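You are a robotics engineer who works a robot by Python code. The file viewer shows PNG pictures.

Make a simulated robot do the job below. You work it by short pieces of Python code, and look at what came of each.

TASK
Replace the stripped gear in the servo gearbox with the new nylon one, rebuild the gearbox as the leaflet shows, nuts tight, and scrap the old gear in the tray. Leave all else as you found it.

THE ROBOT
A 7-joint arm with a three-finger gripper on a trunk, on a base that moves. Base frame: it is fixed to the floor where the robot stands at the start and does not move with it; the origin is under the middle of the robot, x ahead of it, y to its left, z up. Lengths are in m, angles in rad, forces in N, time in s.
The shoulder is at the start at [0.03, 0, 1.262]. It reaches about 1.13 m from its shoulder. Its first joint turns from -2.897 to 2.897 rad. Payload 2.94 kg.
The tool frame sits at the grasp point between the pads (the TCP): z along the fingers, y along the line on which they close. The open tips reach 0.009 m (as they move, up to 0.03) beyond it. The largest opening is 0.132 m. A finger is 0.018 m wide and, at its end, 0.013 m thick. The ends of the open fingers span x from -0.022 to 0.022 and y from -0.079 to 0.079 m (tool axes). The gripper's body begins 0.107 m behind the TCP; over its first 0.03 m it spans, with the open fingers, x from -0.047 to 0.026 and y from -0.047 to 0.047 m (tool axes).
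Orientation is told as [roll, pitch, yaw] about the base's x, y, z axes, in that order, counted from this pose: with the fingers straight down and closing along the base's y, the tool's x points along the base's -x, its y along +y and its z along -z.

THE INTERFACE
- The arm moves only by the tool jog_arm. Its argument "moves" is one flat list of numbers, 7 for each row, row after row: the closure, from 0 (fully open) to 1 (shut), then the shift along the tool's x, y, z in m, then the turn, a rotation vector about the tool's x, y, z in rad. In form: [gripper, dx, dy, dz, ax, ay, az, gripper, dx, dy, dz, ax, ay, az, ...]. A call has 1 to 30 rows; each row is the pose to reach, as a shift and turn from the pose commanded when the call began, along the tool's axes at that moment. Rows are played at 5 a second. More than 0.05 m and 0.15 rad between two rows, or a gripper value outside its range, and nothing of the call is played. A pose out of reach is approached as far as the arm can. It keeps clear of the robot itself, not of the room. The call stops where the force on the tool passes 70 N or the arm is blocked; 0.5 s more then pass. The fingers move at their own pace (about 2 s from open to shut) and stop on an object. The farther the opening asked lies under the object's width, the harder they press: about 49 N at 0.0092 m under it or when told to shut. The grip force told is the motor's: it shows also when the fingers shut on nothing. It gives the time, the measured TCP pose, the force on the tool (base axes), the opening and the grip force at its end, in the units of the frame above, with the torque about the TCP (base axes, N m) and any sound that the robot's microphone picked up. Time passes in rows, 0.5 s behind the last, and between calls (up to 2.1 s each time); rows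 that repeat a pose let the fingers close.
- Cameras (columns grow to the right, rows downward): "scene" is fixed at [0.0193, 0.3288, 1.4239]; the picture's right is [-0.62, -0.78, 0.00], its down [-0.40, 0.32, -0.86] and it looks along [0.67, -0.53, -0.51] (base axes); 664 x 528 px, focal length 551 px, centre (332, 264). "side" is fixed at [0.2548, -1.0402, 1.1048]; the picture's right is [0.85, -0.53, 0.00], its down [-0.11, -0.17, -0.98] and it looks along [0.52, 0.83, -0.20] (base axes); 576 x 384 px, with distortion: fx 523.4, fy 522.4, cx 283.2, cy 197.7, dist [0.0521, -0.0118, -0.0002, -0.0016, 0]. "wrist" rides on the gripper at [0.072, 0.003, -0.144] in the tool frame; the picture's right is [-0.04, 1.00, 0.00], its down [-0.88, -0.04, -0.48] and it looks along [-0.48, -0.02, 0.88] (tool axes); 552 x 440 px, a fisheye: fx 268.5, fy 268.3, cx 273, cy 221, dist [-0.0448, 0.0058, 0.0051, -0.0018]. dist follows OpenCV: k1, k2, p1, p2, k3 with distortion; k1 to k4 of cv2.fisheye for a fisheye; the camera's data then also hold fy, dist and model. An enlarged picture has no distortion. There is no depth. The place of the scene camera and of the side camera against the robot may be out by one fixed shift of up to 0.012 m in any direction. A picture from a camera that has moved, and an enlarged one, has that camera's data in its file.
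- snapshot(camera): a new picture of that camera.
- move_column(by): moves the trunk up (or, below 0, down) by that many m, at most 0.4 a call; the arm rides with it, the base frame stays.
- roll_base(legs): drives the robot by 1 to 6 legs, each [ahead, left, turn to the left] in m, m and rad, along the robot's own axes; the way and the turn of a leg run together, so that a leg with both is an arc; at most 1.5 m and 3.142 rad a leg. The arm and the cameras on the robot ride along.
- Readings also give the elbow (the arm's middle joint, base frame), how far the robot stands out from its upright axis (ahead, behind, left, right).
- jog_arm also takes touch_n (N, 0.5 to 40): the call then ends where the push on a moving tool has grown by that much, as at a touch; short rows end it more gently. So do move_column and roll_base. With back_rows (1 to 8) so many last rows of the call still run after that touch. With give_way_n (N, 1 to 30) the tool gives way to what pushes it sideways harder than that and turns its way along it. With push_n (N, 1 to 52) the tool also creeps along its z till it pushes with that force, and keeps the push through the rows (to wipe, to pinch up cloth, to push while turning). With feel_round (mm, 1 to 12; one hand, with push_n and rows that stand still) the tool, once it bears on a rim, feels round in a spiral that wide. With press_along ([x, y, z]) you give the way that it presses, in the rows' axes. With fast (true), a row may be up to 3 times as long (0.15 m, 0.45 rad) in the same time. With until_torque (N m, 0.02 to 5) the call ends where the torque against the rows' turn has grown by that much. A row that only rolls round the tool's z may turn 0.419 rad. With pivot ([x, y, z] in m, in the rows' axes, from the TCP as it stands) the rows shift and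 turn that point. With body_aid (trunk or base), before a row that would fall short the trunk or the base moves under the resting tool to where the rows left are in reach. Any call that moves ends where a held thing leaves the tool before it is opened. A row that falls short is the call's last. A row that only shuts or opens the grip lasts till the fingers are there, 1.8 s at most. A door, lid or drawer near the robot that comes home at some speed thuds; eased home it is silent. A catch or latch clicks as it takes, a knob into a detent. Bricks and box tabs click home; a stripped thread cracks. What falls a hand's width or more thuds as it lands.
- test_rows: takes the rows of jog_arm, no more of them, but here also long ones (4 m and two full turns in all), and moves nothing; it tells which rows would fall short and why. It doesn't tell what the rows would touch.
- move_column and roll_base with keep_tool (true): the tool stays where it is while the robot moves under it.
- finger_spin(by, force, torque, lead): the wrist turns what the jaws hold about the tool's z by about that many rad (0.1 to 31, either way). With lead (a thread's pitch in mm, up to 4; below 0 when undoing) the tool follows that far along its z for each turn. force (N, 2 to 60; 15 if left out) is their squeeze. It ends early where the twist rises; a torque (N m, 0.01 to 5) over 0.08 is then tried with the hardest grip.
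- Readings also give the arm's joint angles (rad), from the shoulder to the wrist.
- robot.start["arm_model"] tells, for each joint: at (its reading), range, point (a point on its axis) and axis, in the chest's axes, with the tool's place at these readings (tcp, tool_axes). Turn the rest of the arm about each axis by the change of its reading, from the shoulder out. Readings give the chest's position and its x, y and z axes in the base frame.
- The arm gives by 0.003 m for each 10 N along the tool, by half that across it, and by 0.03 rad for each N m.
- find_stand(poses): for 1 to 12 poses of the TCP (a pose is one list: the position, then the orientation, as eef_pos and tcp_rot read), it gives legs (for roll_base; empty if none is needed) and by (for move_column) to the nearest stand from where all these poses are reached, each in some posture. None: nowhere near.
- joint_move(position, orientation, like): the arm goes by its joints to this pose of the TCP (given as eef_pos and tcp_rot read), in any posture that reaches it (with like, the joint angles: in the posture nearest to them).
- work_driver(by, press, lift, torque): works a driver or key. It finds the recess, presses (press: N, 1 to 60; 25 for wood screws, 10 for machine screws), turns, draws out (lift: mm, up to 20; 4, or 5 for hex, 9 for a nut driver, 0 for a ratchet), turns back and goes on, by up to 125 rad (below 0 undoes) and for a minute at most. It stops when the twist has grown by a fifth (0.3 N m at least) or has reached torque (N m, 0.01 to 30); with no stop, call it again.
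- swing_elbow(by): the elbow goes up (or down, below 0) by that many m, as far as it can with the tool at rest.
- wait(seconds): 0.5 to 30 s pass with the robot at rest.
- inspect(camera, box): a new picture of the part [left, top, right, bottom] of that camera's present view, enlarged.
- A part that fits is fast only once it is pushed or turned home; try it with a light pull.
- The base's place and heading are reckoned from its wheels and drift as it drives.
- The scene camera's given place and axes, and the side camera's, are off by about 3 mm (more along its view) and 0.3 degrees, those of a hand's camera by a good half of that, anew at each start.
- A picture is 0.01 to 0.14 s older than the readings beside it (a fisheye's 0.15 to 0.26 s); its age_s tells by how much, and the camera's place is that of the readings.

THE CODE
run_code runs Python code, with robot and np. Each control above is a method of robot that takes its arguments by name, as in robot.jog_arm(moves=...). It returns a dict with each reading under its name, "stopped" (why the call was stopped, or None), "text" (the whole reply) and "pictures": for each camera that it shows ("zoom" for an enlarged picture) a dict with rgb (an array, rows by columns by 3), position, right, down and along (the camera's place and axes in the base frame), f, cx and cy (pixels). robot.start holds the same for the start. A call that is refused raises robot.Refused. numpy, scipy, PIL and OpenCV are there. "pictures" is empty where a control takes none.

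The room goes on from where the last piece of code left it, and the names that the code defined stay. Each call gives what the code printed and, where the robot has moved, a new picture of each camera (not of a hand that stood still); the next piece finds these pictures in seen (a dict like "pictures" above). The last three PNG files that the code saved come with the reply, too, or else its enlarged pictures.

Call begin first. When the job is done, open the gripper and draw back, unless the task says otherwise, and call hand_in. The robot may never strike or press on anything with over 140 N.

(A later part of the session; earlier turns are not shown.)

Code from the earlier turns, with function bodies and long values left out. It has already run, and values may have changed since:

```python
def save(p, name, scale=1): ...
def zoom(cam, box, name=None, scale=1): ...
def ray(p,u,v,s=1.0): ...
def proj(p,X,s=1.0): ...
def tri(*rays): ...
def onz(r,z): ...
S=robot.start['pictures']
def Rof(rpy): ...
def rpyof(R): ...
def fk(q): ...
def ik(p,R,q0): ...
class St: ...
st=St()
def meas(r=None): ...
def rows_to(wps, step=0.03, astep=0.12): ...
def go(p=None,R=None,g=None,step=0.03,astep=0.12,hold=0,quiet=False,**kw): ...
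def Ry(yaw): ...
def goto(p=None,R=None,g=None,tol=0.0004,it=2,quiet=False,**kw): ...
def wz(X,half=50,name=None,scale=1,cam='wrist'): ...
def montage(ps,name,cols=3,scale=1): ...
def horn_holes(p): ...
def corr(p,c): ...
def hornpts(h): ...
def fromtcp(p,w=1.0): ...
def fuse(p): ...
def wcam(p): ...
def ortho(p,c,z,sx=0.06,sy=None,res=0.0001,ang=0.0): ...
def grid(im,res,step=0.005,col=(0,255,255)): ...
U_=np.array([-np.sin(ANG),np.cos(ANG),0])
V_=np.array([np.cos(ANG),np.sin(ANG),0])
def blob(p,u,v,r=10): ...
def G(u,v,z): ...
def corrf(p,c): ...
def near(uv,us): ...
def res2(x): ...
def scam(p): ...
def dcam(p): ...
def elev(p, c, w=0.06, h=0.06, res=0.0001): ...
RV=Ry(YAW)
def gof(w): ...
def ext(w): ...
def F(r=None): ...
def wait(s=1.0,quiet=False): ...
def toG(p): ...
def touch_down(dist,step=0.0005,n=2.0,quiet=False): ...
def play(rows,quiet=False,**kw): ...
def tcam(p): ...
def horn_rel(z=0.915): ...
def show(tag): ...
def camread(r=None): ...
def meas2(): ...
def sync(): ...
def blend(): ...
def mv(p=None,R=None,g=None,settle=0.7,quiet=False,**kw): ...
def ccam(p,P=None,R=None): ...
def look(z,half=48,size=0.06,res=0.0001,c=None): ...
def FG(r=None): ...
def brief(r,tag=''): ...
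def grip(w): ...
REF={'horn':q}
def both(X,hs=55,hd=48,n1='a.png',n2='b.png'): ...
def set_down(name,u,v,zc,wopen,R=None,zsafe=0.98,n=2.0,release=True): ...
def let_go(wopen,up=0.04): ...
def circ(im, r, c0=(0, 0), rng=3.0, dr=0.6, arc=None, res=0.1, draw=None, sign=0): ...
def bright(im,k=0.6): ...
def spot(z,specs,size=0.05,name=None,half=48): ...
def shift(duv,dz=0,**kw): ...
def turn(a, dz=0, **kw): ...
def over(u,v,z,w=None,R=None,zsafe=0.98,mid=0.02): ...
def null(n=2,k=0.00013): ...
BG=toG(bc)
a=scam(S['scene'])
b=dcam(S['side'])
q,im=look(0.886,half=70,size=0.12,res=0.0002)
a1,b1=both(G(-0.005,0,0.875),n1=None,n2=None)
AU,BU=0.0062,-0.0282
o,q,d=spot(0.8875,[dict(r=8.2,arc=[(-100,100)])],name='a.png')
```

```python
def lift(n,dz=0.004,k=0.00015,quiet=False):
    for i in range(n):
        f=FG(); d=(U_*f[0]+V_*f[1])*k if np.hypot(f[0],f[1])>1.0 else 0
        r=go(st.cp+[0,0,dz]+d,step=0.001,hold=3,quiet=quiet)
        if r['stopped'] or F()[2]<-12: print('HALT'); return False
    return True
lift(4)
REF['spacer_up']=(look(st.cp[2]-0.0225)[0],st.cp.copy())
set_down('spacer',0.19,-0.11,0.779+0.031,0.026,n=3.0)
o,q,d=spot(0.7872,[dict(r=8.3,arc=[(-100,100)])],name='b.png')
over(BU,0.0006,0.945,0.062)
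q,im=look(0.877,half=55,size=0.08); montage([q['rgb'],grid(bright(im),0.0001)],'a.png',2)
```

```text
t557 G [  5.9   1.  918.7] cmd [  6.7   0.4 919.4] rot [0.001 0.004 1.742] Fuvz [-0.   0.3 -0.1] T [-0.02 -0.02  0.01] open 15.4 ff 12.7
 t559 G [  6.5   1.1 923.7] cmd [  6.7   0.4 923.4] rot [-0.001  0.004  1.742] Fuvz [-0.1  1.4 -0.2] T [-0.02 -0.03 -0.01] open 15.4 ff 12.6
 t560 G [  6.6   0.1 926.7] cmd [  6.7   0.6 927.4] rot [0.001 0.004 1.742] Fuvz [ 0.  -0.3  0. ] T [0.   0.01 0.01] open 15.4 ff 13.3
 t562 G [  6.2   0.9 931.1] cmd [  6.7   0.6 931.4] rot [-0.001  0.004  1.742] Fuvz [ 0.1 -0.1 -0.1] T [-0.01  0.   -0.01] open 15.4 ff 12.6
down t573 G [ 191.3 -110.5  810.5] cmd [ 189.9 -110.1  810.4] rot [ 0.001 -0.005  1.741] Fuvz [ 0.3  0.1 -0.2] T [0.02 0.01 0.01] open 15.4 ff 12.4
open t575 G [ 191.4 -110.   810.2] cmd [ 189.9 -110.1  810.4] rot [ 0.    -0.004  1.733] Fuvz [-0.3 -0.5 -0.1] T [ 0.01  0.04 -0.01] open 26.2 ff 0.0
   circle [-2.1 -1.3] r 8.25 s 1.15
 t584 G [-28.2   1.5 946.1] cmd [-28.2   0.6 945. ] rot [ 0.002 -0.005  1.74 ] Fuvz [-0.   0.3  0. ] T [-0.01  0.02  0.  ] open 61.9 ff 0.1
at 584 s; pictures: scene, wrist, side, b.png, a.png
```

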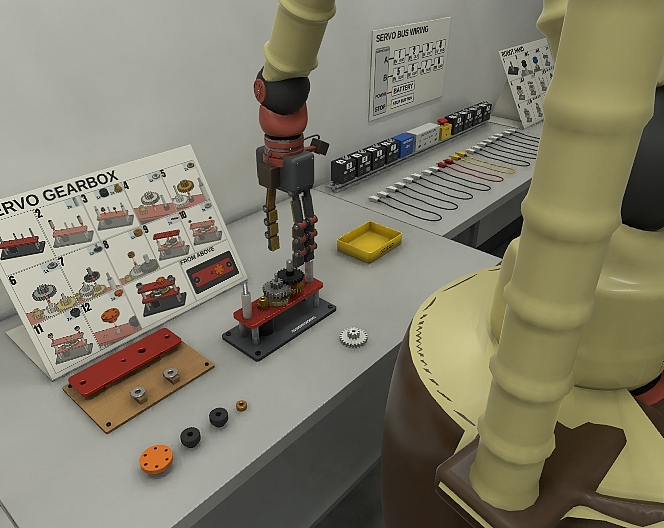

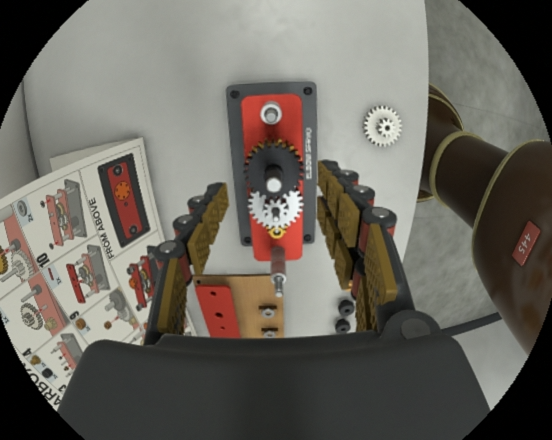

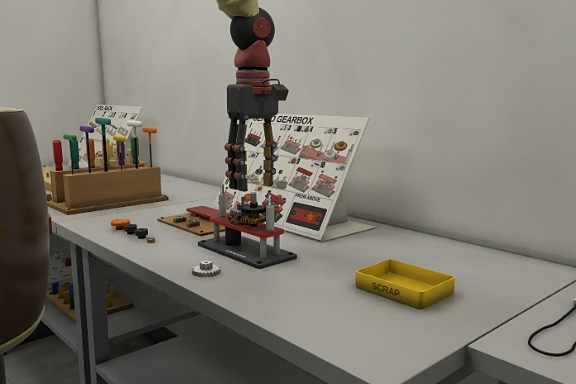

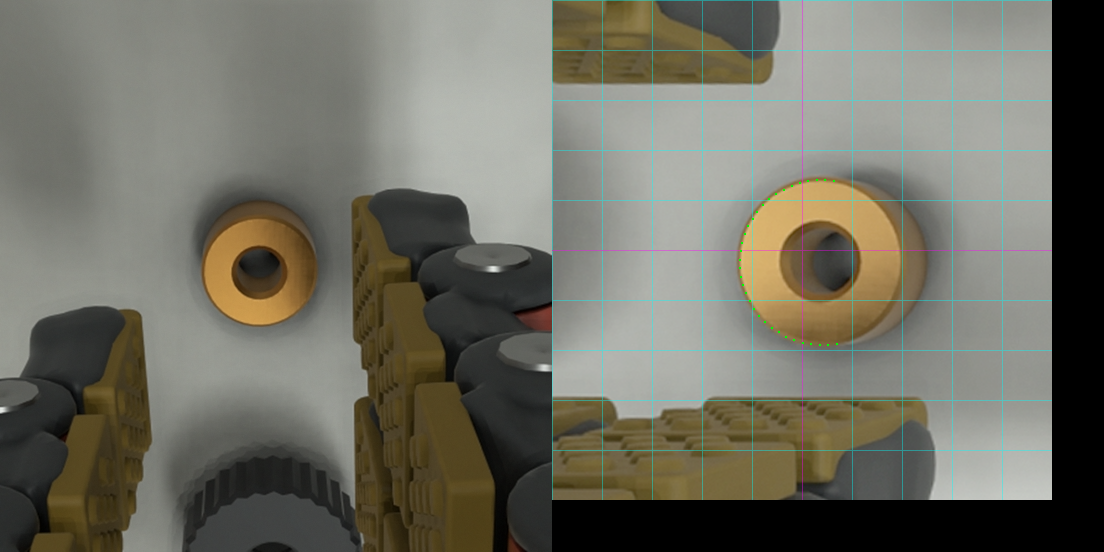

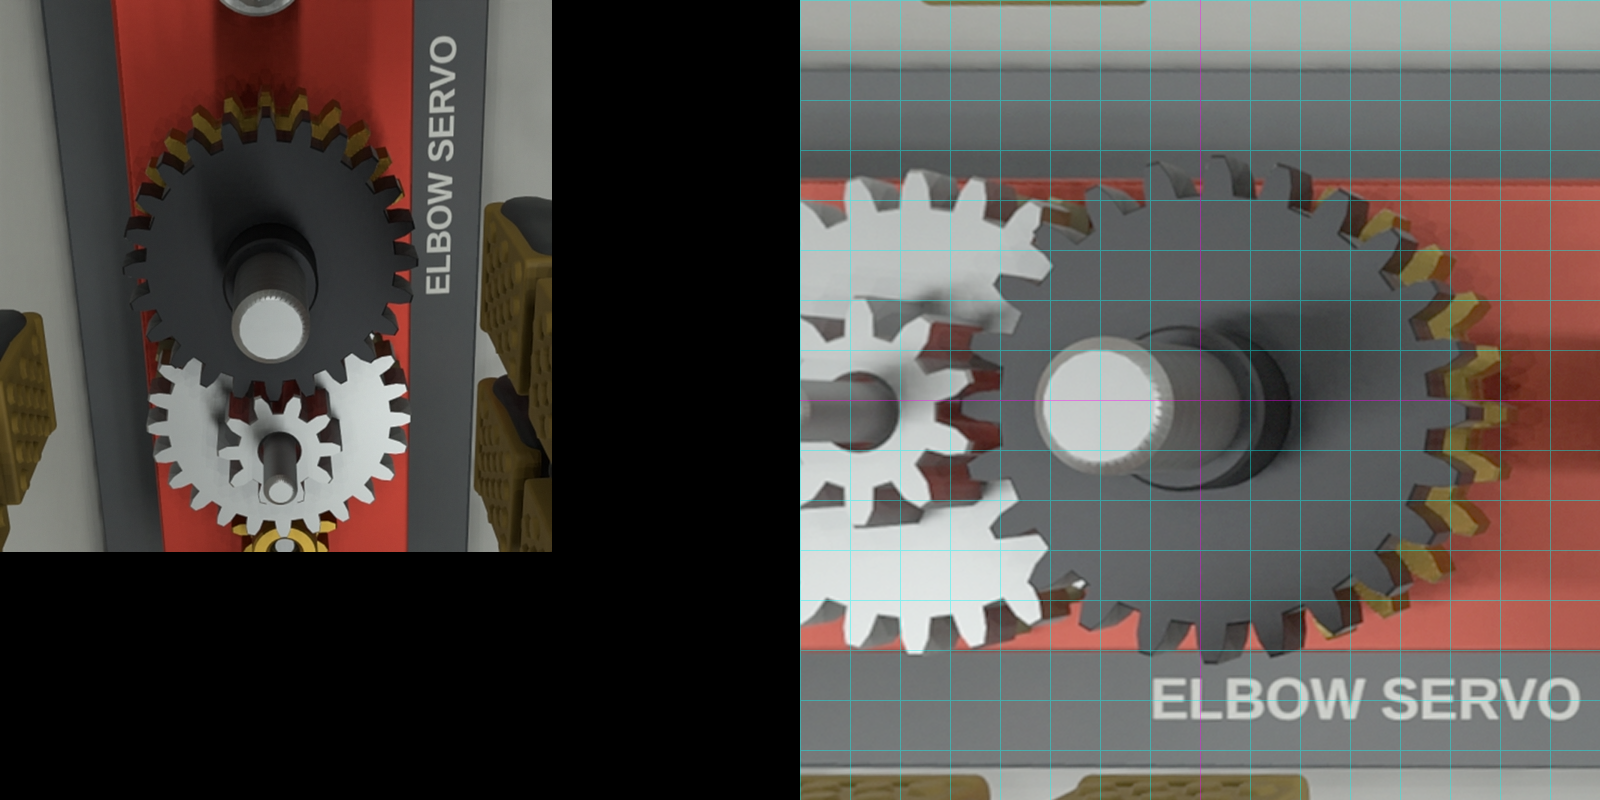

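```python
REF['mesh_out']=q
mv(G(BU,0.0010,0.945),RV,gof(0.022),hold=4,quiet=True)
mv(G(BU,0.0010,0.918),RV,step=0.007)
o,q,d=spot(0.9068,[dict(r=5.0)])
if np.linalg.norm(o[0]-[0,-0.7])>1.0: shift((o[0]-[0,-0.7])*0.7); o,q,d=spot(0.9068,[dict(r=5.0)])
grip(0.005); null()
o,q,d=spot(0.9068,[dict(r=5.0)],name='a.png')
REF['out']=(q,st.cp.copy())
lift(2)
both(G(-0.02,0,0.88),n1='b.png',n2='c.png');
```

```text
t589 G [-27.7  -1.2 918.6] cmd [-28.1   0.8 918. ] rot [ 0.002 -0.003  1.74 ] Fuvz [-0.1  0.3 -0.2] T [ 0.03  0.02 -0.04] open 21.9 ff 0.0
   circle [-0.9   2.05] r 4.80 s 1.39
   circle [ 0.35 -0.25] r 4.80 s 1.36
grip t592 G [-29.1   2.  918. ] cmd [-28.8   2.6 918. ] rot [0.001 0.002 1.743] Fuvz [ 1.2 -1.7 -0.1] T [0.02 0.07 0.01] open 10.3 ff 26.3
null t593 G [-29.1   2.  918. ] cmd [-28.6   2.4 918. ] rot [0.001 0.002 1.743] Fuvz [ 1.4 -2.   0.1] T [0.05 0.08 0.04] open 10.3 ff 26.6
null t594 G [-29.1   2.  918. ] cmd [-28.4   2.1 918. ] rot [0.001 0.002 1.743] Fuvz [ 1.3 -2.1 -0.1] T [0.01 0.08 0.03] open 10.3 ff 26.4
   circle [ 0.  -0.4] r 4.80 s 1.14
 t596 G [-27.9   1.8 919.9] cmd [-28.2   1.8 922. ] rot [0.001 0.004 1.743] Fuvz [ 0.8 -1.5 -1.7] T [0.   0.02 0.02] open 10.3 ff 26.1
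 t598 G [-28.1   2.1 924.5] cmd [-28.1   1.6 926. ] rot [0.001 0.004 1.743] Fuvz [ 0.9 -1.8 -2.4] T [-0.01  0.04  0.04] open 10.3 ff 26.2
at 598 s; pictures: scene, wrist, side, a.png, b.png, c.png
```

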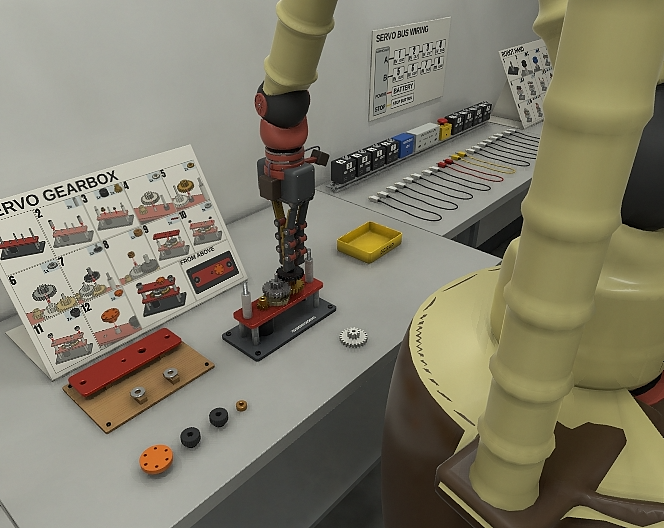

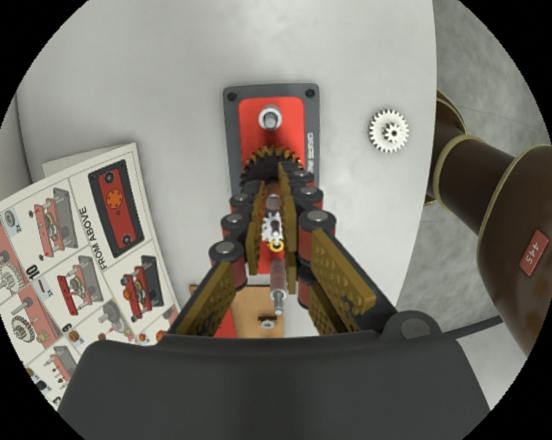

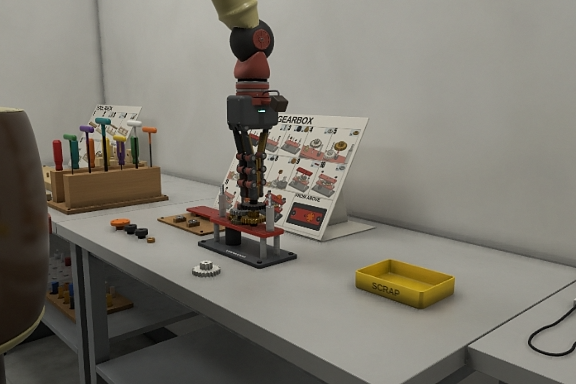

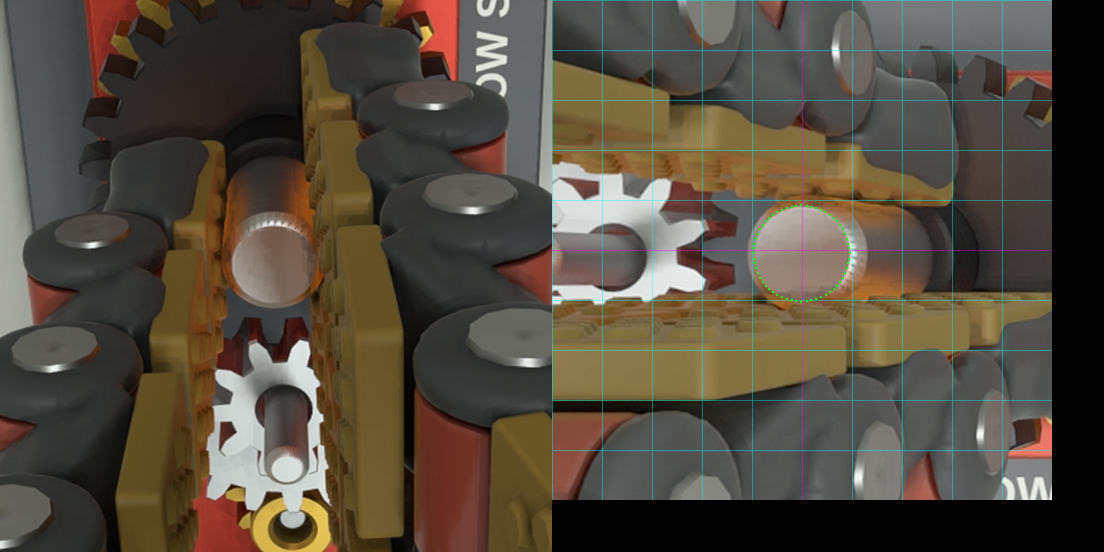

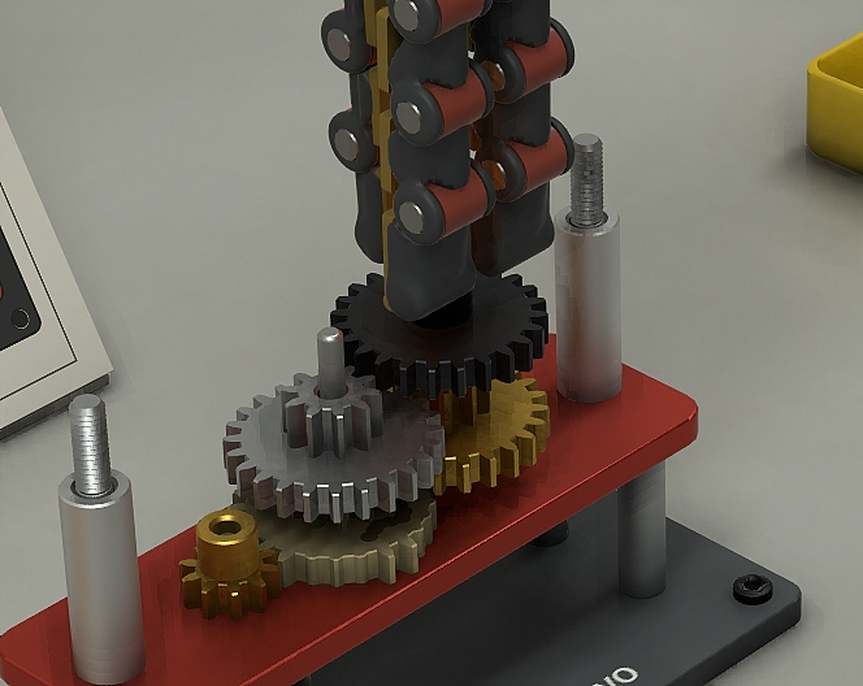

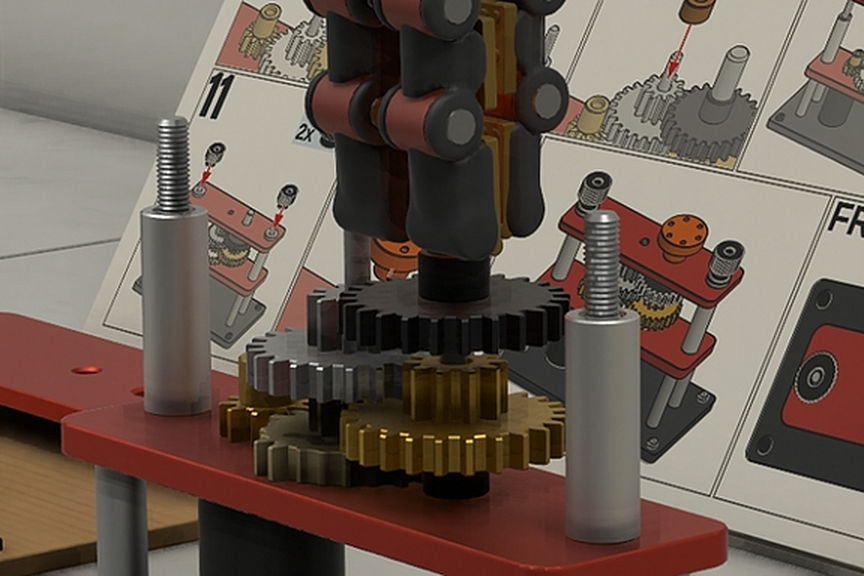

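```python
lift(4,k=0.0002); wait(0.7)
REF['out_up']=(look(st.cp[2]-0.011)[0],st.cp.copy(),both(G(-0.02,0,0.885),n1=None,n2=None))
b1=REF['out_up'][2][1]; montage([grid(elev(b1,G(BU,0,0.885),0.07,0.08),0.0001)],'c.png',1)
set_down('out',0.135,-0.11,0.779+0.0485,0.024,n=3.0,zsafe=0.99)
o,q,d=spot(0.817,[dict(r=4.8)],size=0.07,name='b.png')
over(AU,0.0008,0.945,0.034)
q,im=look(0.8795,half=55,size=0.08); montage([q['rgb'],grid(bright(im),0.0001)],'a.png',2); REF['mesh_grey']=q
```

```text
t600 G [-27.4   1.1 930.1] cmd [-27.9   1.2 930. ] rot [-0.004  0.001  1.743] Fuvz [-0.   0.4 -1.1] T [ 0.   -0.04  0.  ] open 10.3 ff 26.1
 t601 G [-27.6  -0.6 933.7] cmd [-27.9   1.2 934. ] rot [-0.002  0.001  1.743] Fuvz [-0.1  0.1 -1.2] T [0.01 0.01 0.02] open 10.3 ff 26.0
 t603 G [-27.9   1.8 938.7] cmd [-27.9   1.2 938. ] rot [-0.002  0.001  1.743] Fuvz [ 0.1  0.  -1.5] T [ 0.02 -0.02  0.  ] open 10.3 ff 26.0
 t604 G [-27.2   0.4 943.5] cmd [-27.9   1.2 942. ] rot [-0.002  0.001  1.743] Fuvz [ 0.4 -0.1 -0.8] T [ 0.01 -0.02  0.  ] open 10.3 ff 25.3
wait t605 G [-27.2   0.2 943.6] cmd [-27.9   1.2 942. ] rot [-0.002  0.001  1.743] Fuvz [-0.3  0.5 -1.4] T [-0.01  0.02 -0.03] open 10.3 ff 26.3
down t615 G [ 134.5 -111.4  828.3] cmd [ 135.  -110.   828.8] rot [0.001 0.003 1.743] Fuvz [ 0.1 -0.1 -1.2] T [ 0.02 -0.02  0.03] open 10.0 ff 25.8
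open t617 G [ 134.4 -111.1  828.7] cmd [ 135.  -110.   828.8] rot [0.003 0.003 1.743] Fuvz [-0.   0.  -0.1] T [-0.02 -0.03  0.03] open 24.3 ff 0.0
   circle [0.35 0.15] r 4.90 s 1.28
 t626 G [  6.6   1.2 945.8] cmd [  6.2   0.8 945.1] rot [0.003 0.005 1.743] Fuvz [-0.1 -0.1  0.2] T [0.   0.01 0.01] open 34.3 ff 0.1
at 626 s; pictures: scene, wrist, side, c.png, b.png, a.png
```

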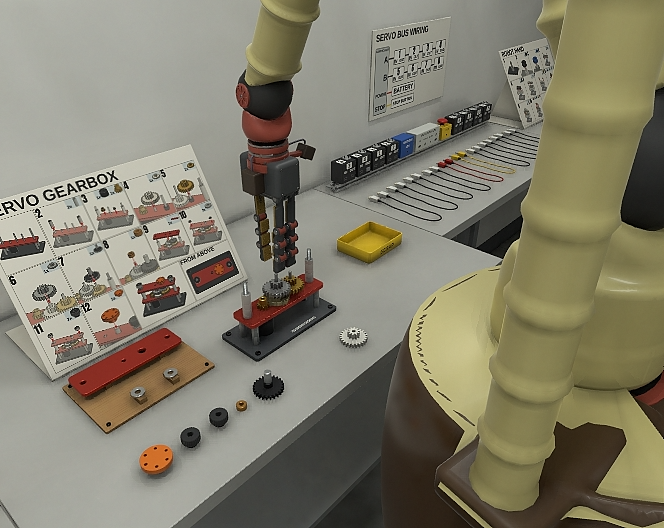

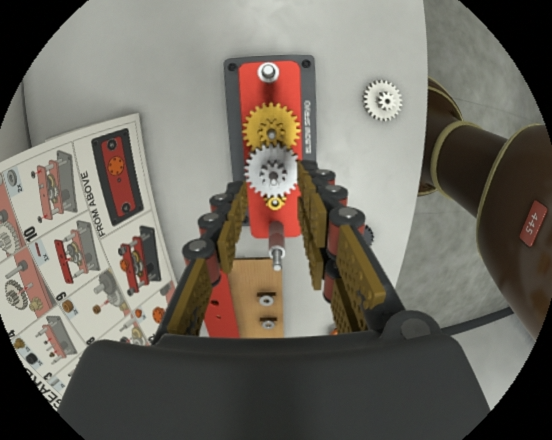

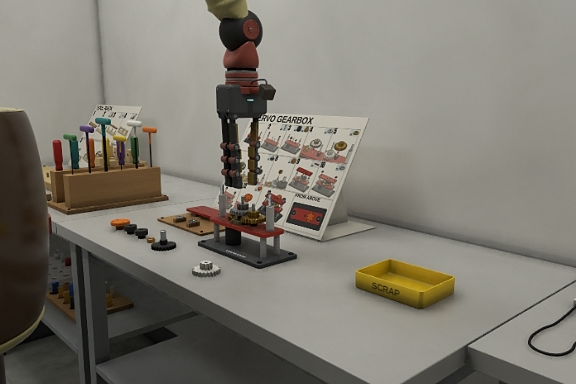

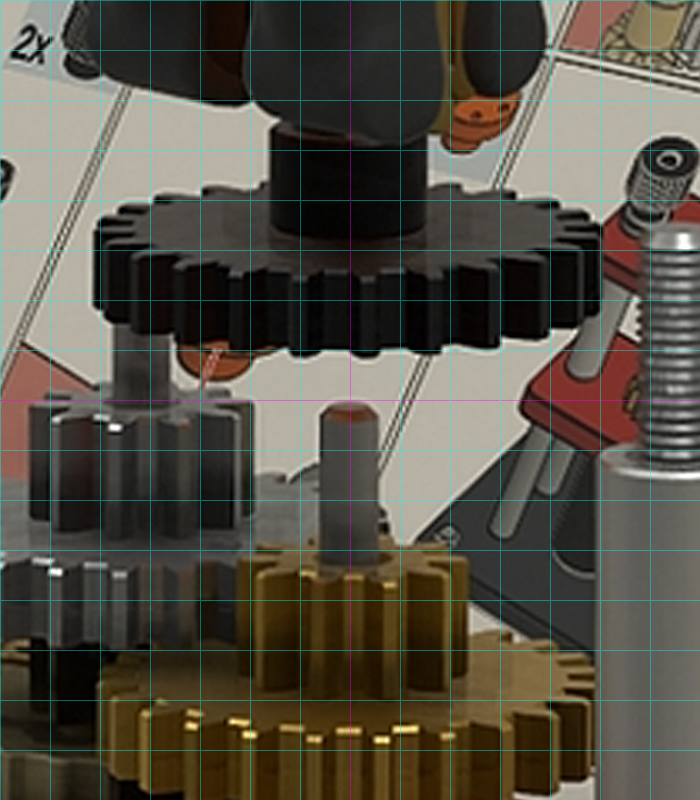

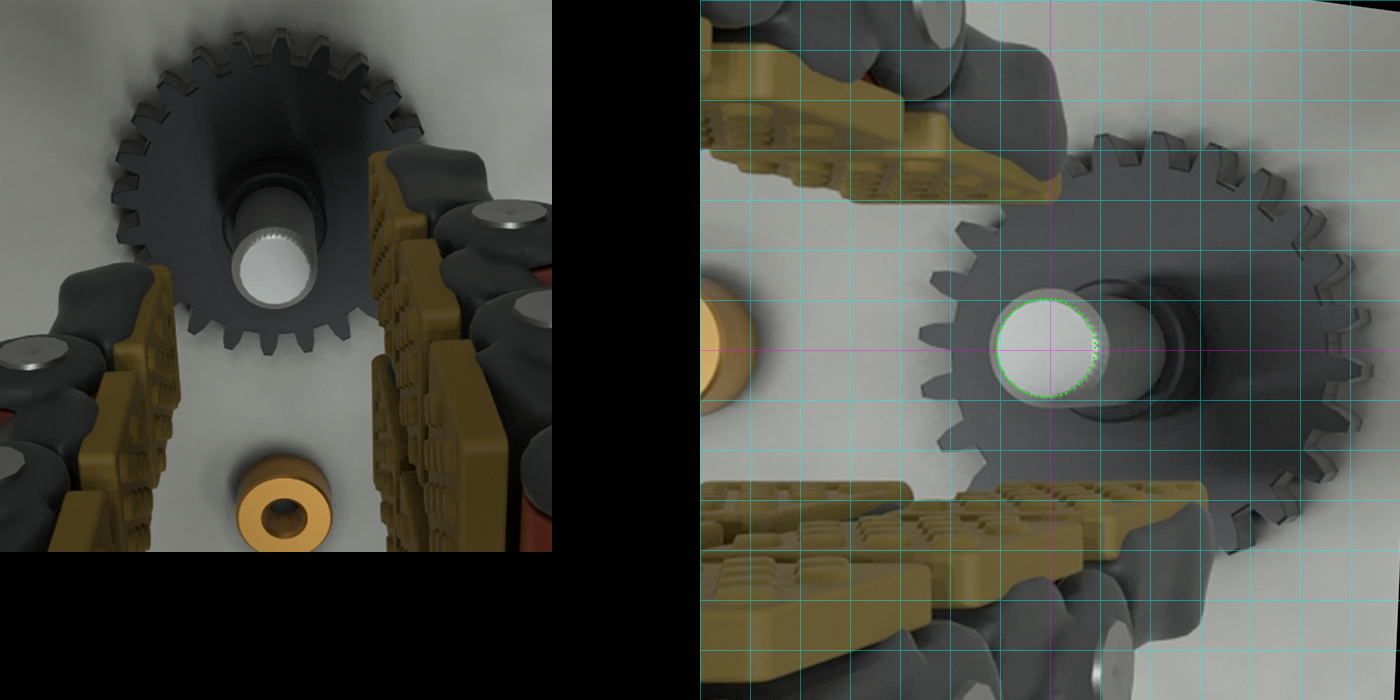

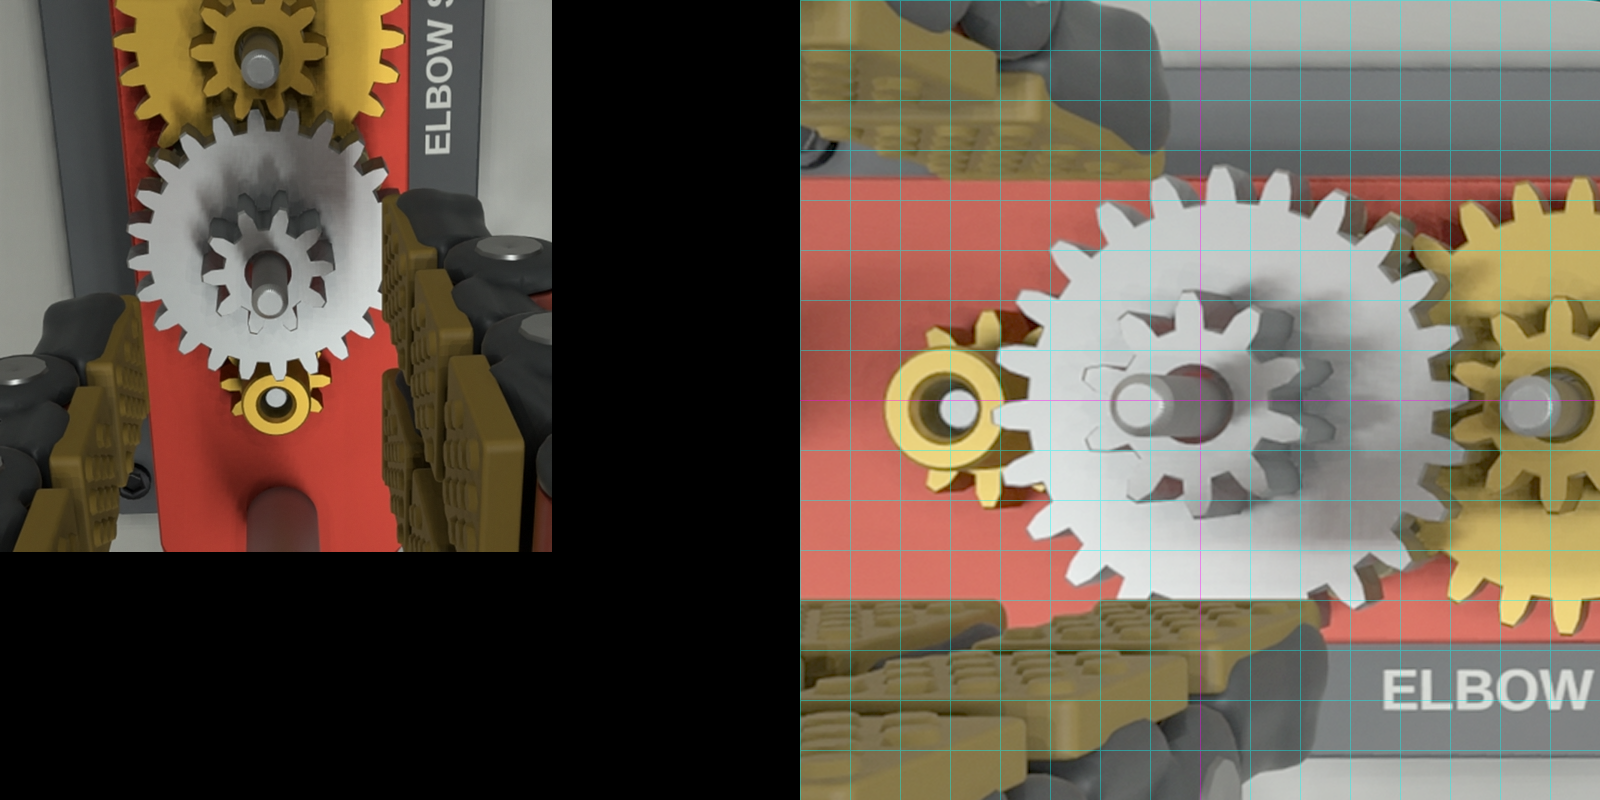

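```python
mv(G(AU,0.0012,0.8995),RV,step=0.007)
def pinion_fit(im,c0=(0,0),N=10,rp=9.9,rng=2.5,arc=None,draw=None,res=0.1):
    # tooth phase and centre from the N-th harmonic of edges; returns centre (mm), phase of a tooth (deg from +u toward +v)
    pass
o,q,d=spot(0.8795,[dict(r=3.9,arc=[(80,280)])],size=0.06,name='a.png')
```

```text
t630 G [  5.6   2.6 899.2] cmd [  6.2   1.2 899.4] rot [-0.002 -0.003  1.742] Fuvz [-0.1 -0.1 -0.2] T [-0.02  0.   -0.01] open 34.3 ff 0.0
   circle [ 1.45 -0.25] r 4.10 s 1.78
at 630 s; pictures: scene, wrist, side, a.png
```

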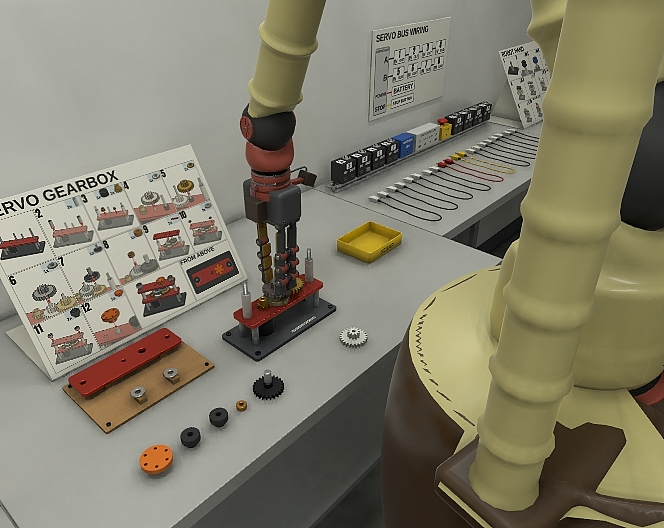

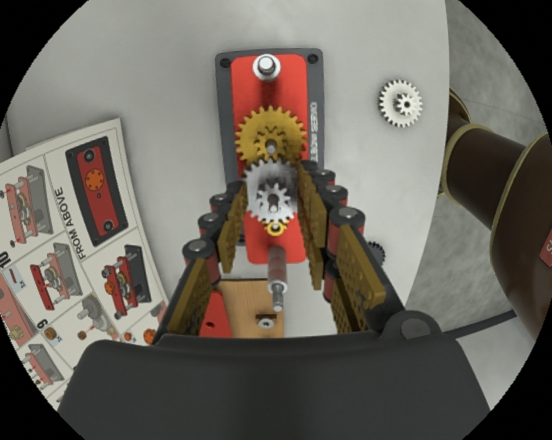

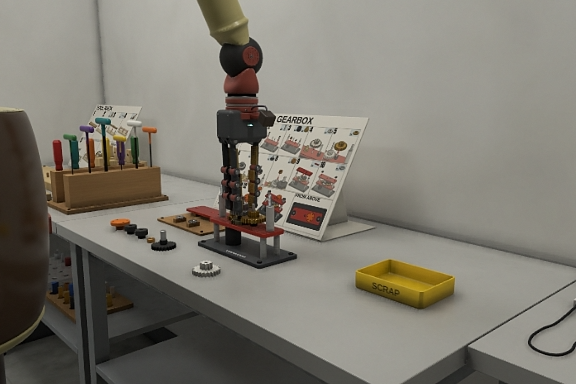

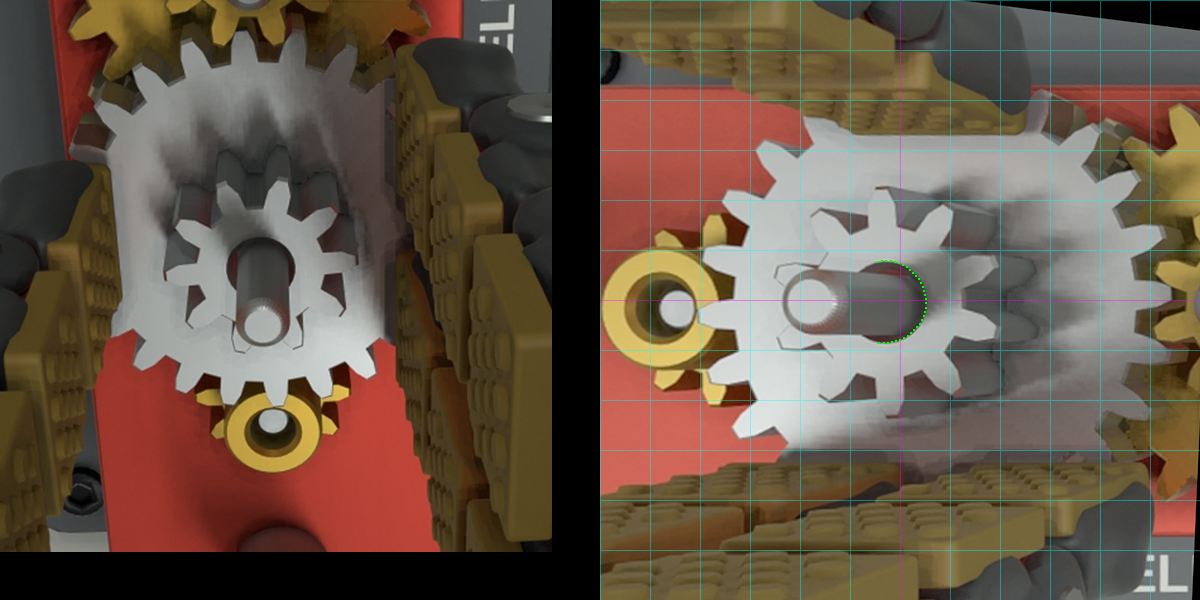

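```python
shift([0.7,0.2])
o,q,d=spot(0.8795,[dict(r=4.0,arc=[(80,280)])],size=0.06)
grip(0.016); null(2,0.0002)
o,q,d=spot(0.8795,[dict(r=4.0,arc=[(80,280)])],size=0.06,name='a.png')
REF['grey']=(q,st.cp.copy())
lift(3,k=0.0002)
both(G(0,0,0.875),n1='b.png',n2='c.png');
```

```text
circle [-1.25 -0.5 ] r 4.05 s 1.77
grip t634 G [  6.9   1.5 899.1] cmd [  7.    1.4 899.4] rot [ 0.    -0.002  1.743] Fuvz [1.9 0.3 1.8] T [ 0.08 -0.04  0.02] open 21.1 ff 22.9
null t635 G [  6.9   1.6 899.1] cmd [  7.4   1.4 899.4] rot [0.002 0.    1.743] Fuvz [ 0.3 -0.7  2.2] T [ 0.02 -0.01 -0.03] open 21.1 ff 22.7
   circle [-1.8 -0.6] r 4.05 s 1.49
 t636 G [  7.8   1.7 901.9] cmd [  7.4   1.4 903.4] rot [0.002 0.    1.743] Fuvz [ 0.5 -0.4 -1.6] T [0.04 0.03 0.  ] open 21.1 ff 22.7
 t638 G [  7.8   1.9 907.5] cmd [  7.4   1.4 907.4] rot [ 0.004 -0.002  1.743] Fuvz [ 1.  -1.4 -1.6] T [ 0.04  0.04 -0.01] open 21.1 ff 23.1
 t639 G [  8.2   1.6 909.3] cmd [  7.5   1.2 911.4] rot [ 0.002 -0.002  1.743] Fuvz [ 2.   0.3 -1.5] T [ 0.   -0.01  0.01] open 21.1 ff 22.6
at 639 s; pictures: scene, wrist, side, a.png, b.png, c.png
```

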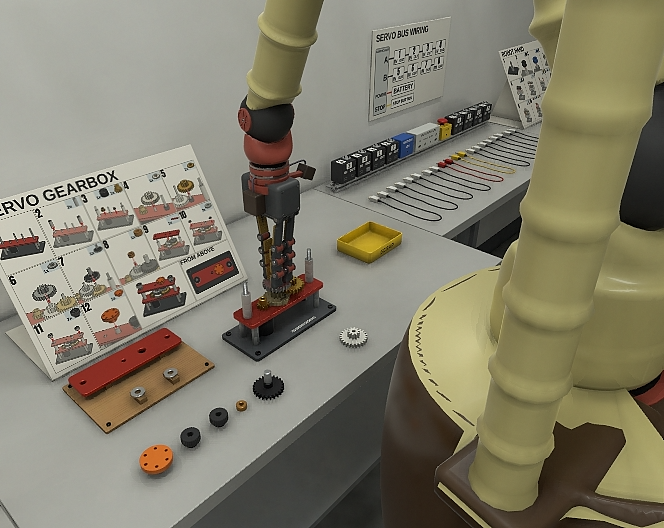

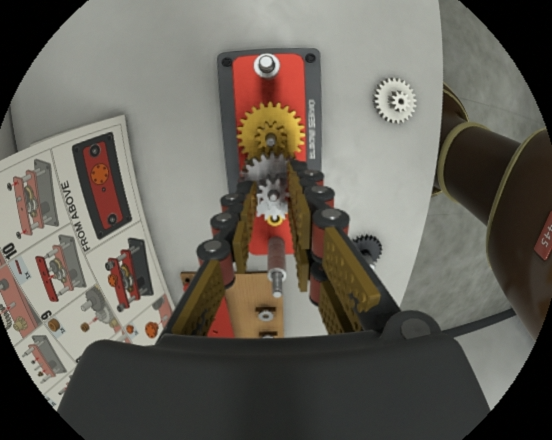

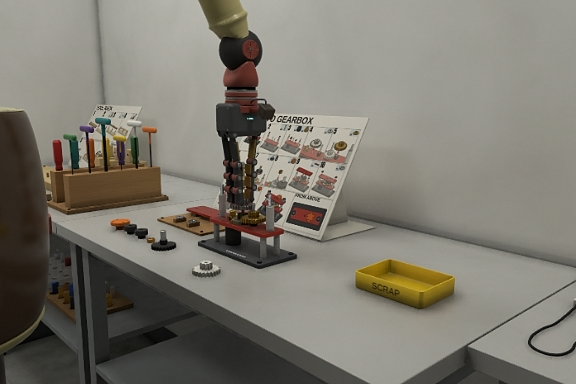

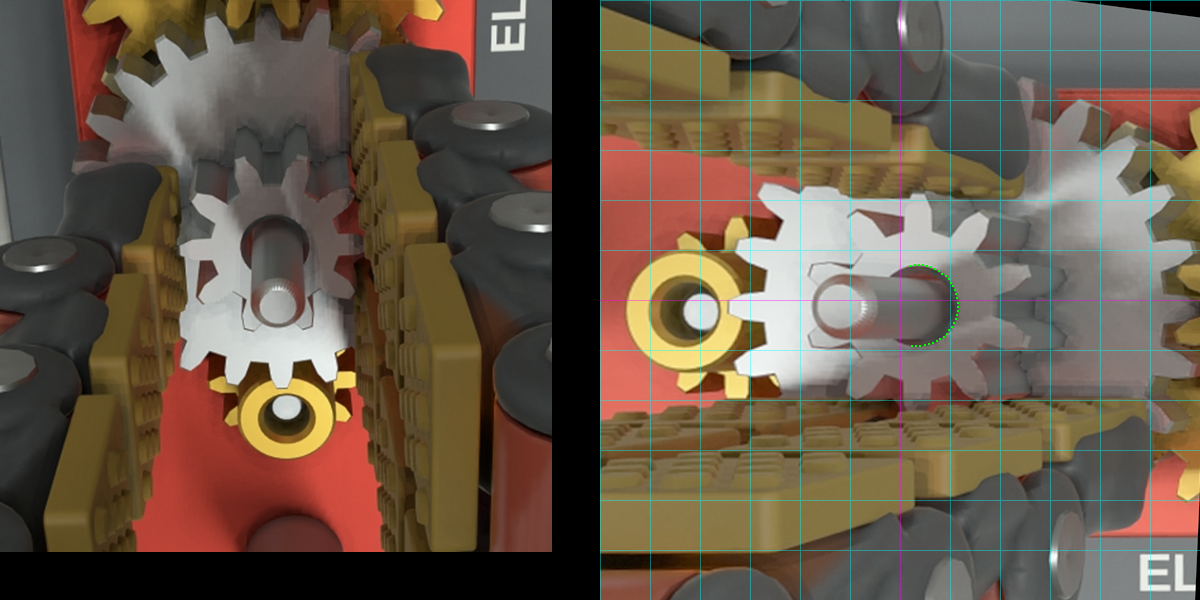

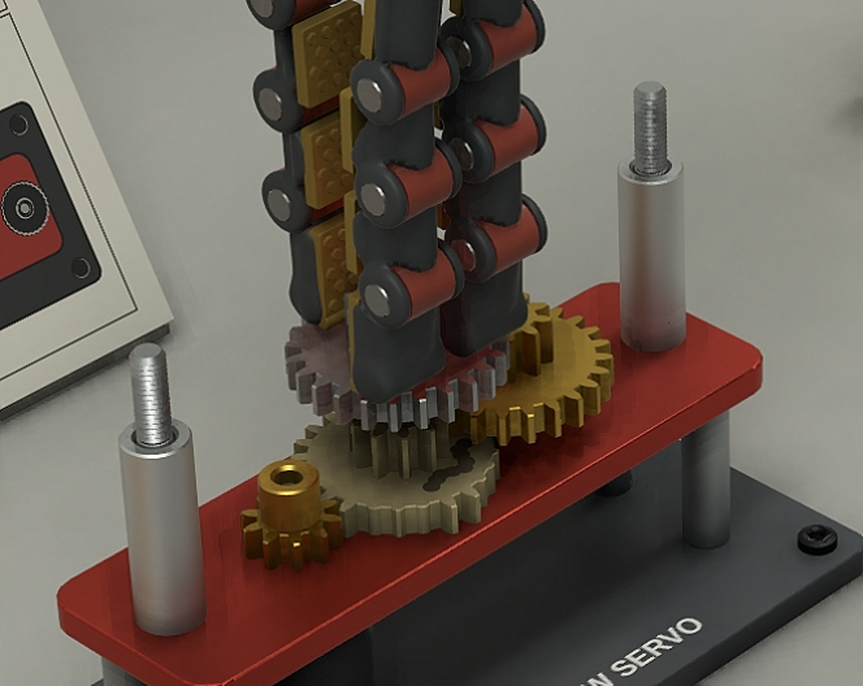

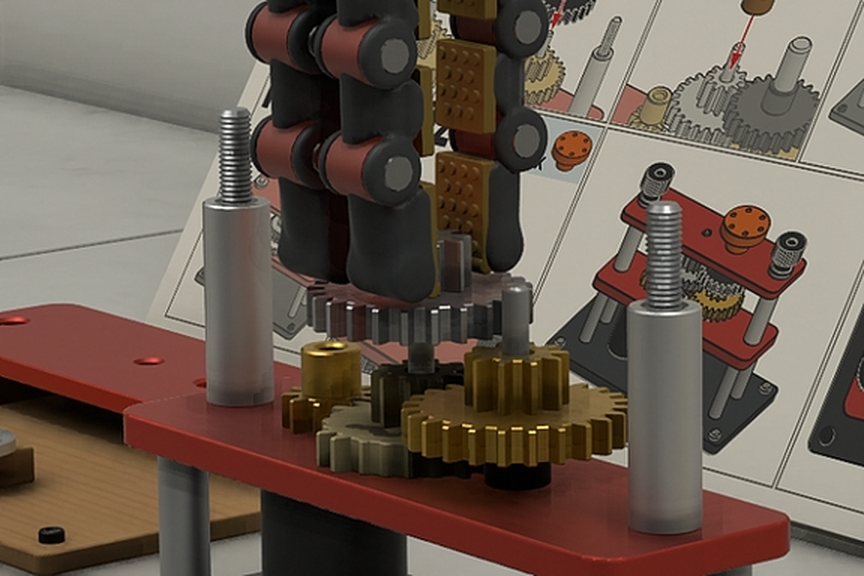

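```python
lift(7,k=0.0002); wait(0.7)
REF['grey_up']=(look(st.cp[2]-0.020)[0],st.cp.copy(),both(G(0,0,0.895),n1=None,n2=None))
b1=REF['grey_up'][2][1]; montage([grid(elev(b1,G(AU,0,0.89),0.07,0.08),0.0001)],'c.png',1)
set_down('grey',0.07,-0.11,0.779+0.040,0.034,n=3.0,zsafe=0.99)
o,q,d=spot(0.799,[dict(r=4.0)],size=0.06,name='b.png')
over(BU,0.0010,0.889,0.034,mid=0.045)
o,q,d=spot(0.869,[dict(r=4.0,arc=[(80,280)])],size=0.06,name='a.png')
```

```text
t641 G [  7.2   1.3 913.8] cmd [  7.9   1.2 915.4] rot [ 0.002 -0.002  1.743] Fuvz [ 3.2  1.  -2.1] T [ 0.08 -0.01 -0.02] open 21.1 ff 23.3
 t643 G [  7.    1.2 917.9] cmd [  8.6   1.4 919.4] rot [ 0.002 -0.002  1.743] Fuvz [ 0.6 -0.3 -0.8] T [0.02 0.   0.  ] open 21.1 ff 22.9
 t644 G [  8.6   1.7 922.6] cmd [  8.6   1.4 923.4] rot [0.004 0.    1.743] Fuvz [-0.3 -1.5 -1.5] T [-0.02  0.06  0.02] open 21.1 ff 22.7
 t646 G [  8.3   2.1 926.3] cmd [  8.5   1.1 927.4] rot [0.001 0.001 1.741] Fuvz [-1.7 -0.2 -1.5] T [-0.06 -0.01  0.04] open 21.1 ff 23.1
 t648 G [  8.6   2.7 930.5] cmd [  8.2   1.1 931.4] rot [ 0.004 -0.001  1.74 ] Fuvz [ 0.4 -0.7 -1.5] T [0.03 0.04 0.  ] open 21.1 ff 23.2
 t649 G [  7.4   1.3 932.7] cmd [  8.2   1.1 935.4] rot [0.002 0.001 1.74 ] Fuvz [-0.2 -0.  -1.3] T [0.02 0.01 0.01] open 21.1 ff 23.3
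 t651 G [  8.6   1.3 937.9] cmd [  8.2   1.1 939.4] rot [0.002 0.001 1.74 ] Fuvz [ 0.3  0.3 -1.1] T [-0.01 -0.02 -0.01] open 21.1 ff 22.9
wait t651 G [  8.6   1.3 937.9] cmd [  8.2   1.1 939.4] rot [0.002 0.001 1.74 ] Fuvz [ 0.   0.  -1.4] T [-0.01  0.02  0.04] open 21.1 ff 22.9
down t661 G [  70.3 -109.8  818.2] cmd [  70.1 -109.9  818.1] rot [0.003 0.    1.743] Fuvz [ 0.2 -0.1 -1.3] T [ 0.01  0.02 -0.02] open 21.1 ff 23.5
open t663 G [  69.6 -110.3  819.6] cmd [  70.1 -109.9  818.1] rot [0.004 0.    1.743] Fuvz [0.8 0.4 0.1] T [-0.02 -0.01  0.03] open 33.9 ff 0.0
   circle [-0.65 -0.8 ] r 4.00 s 1.85
 t673 G [-27.8   0.6 889. ] cmd [-28.1   1.  889. ] rot [ 0.004 -0.001  1.743] Fuvz [-0.   0.1  0.3] T [ 0.01  0.   -0.03] open 33.6 ff 0.0
   circle [-0.45  0.1 ] r 4.05 s 1.71
at 673 s; pictures: scene, wrist, side, c.png, b.png, a.png
```

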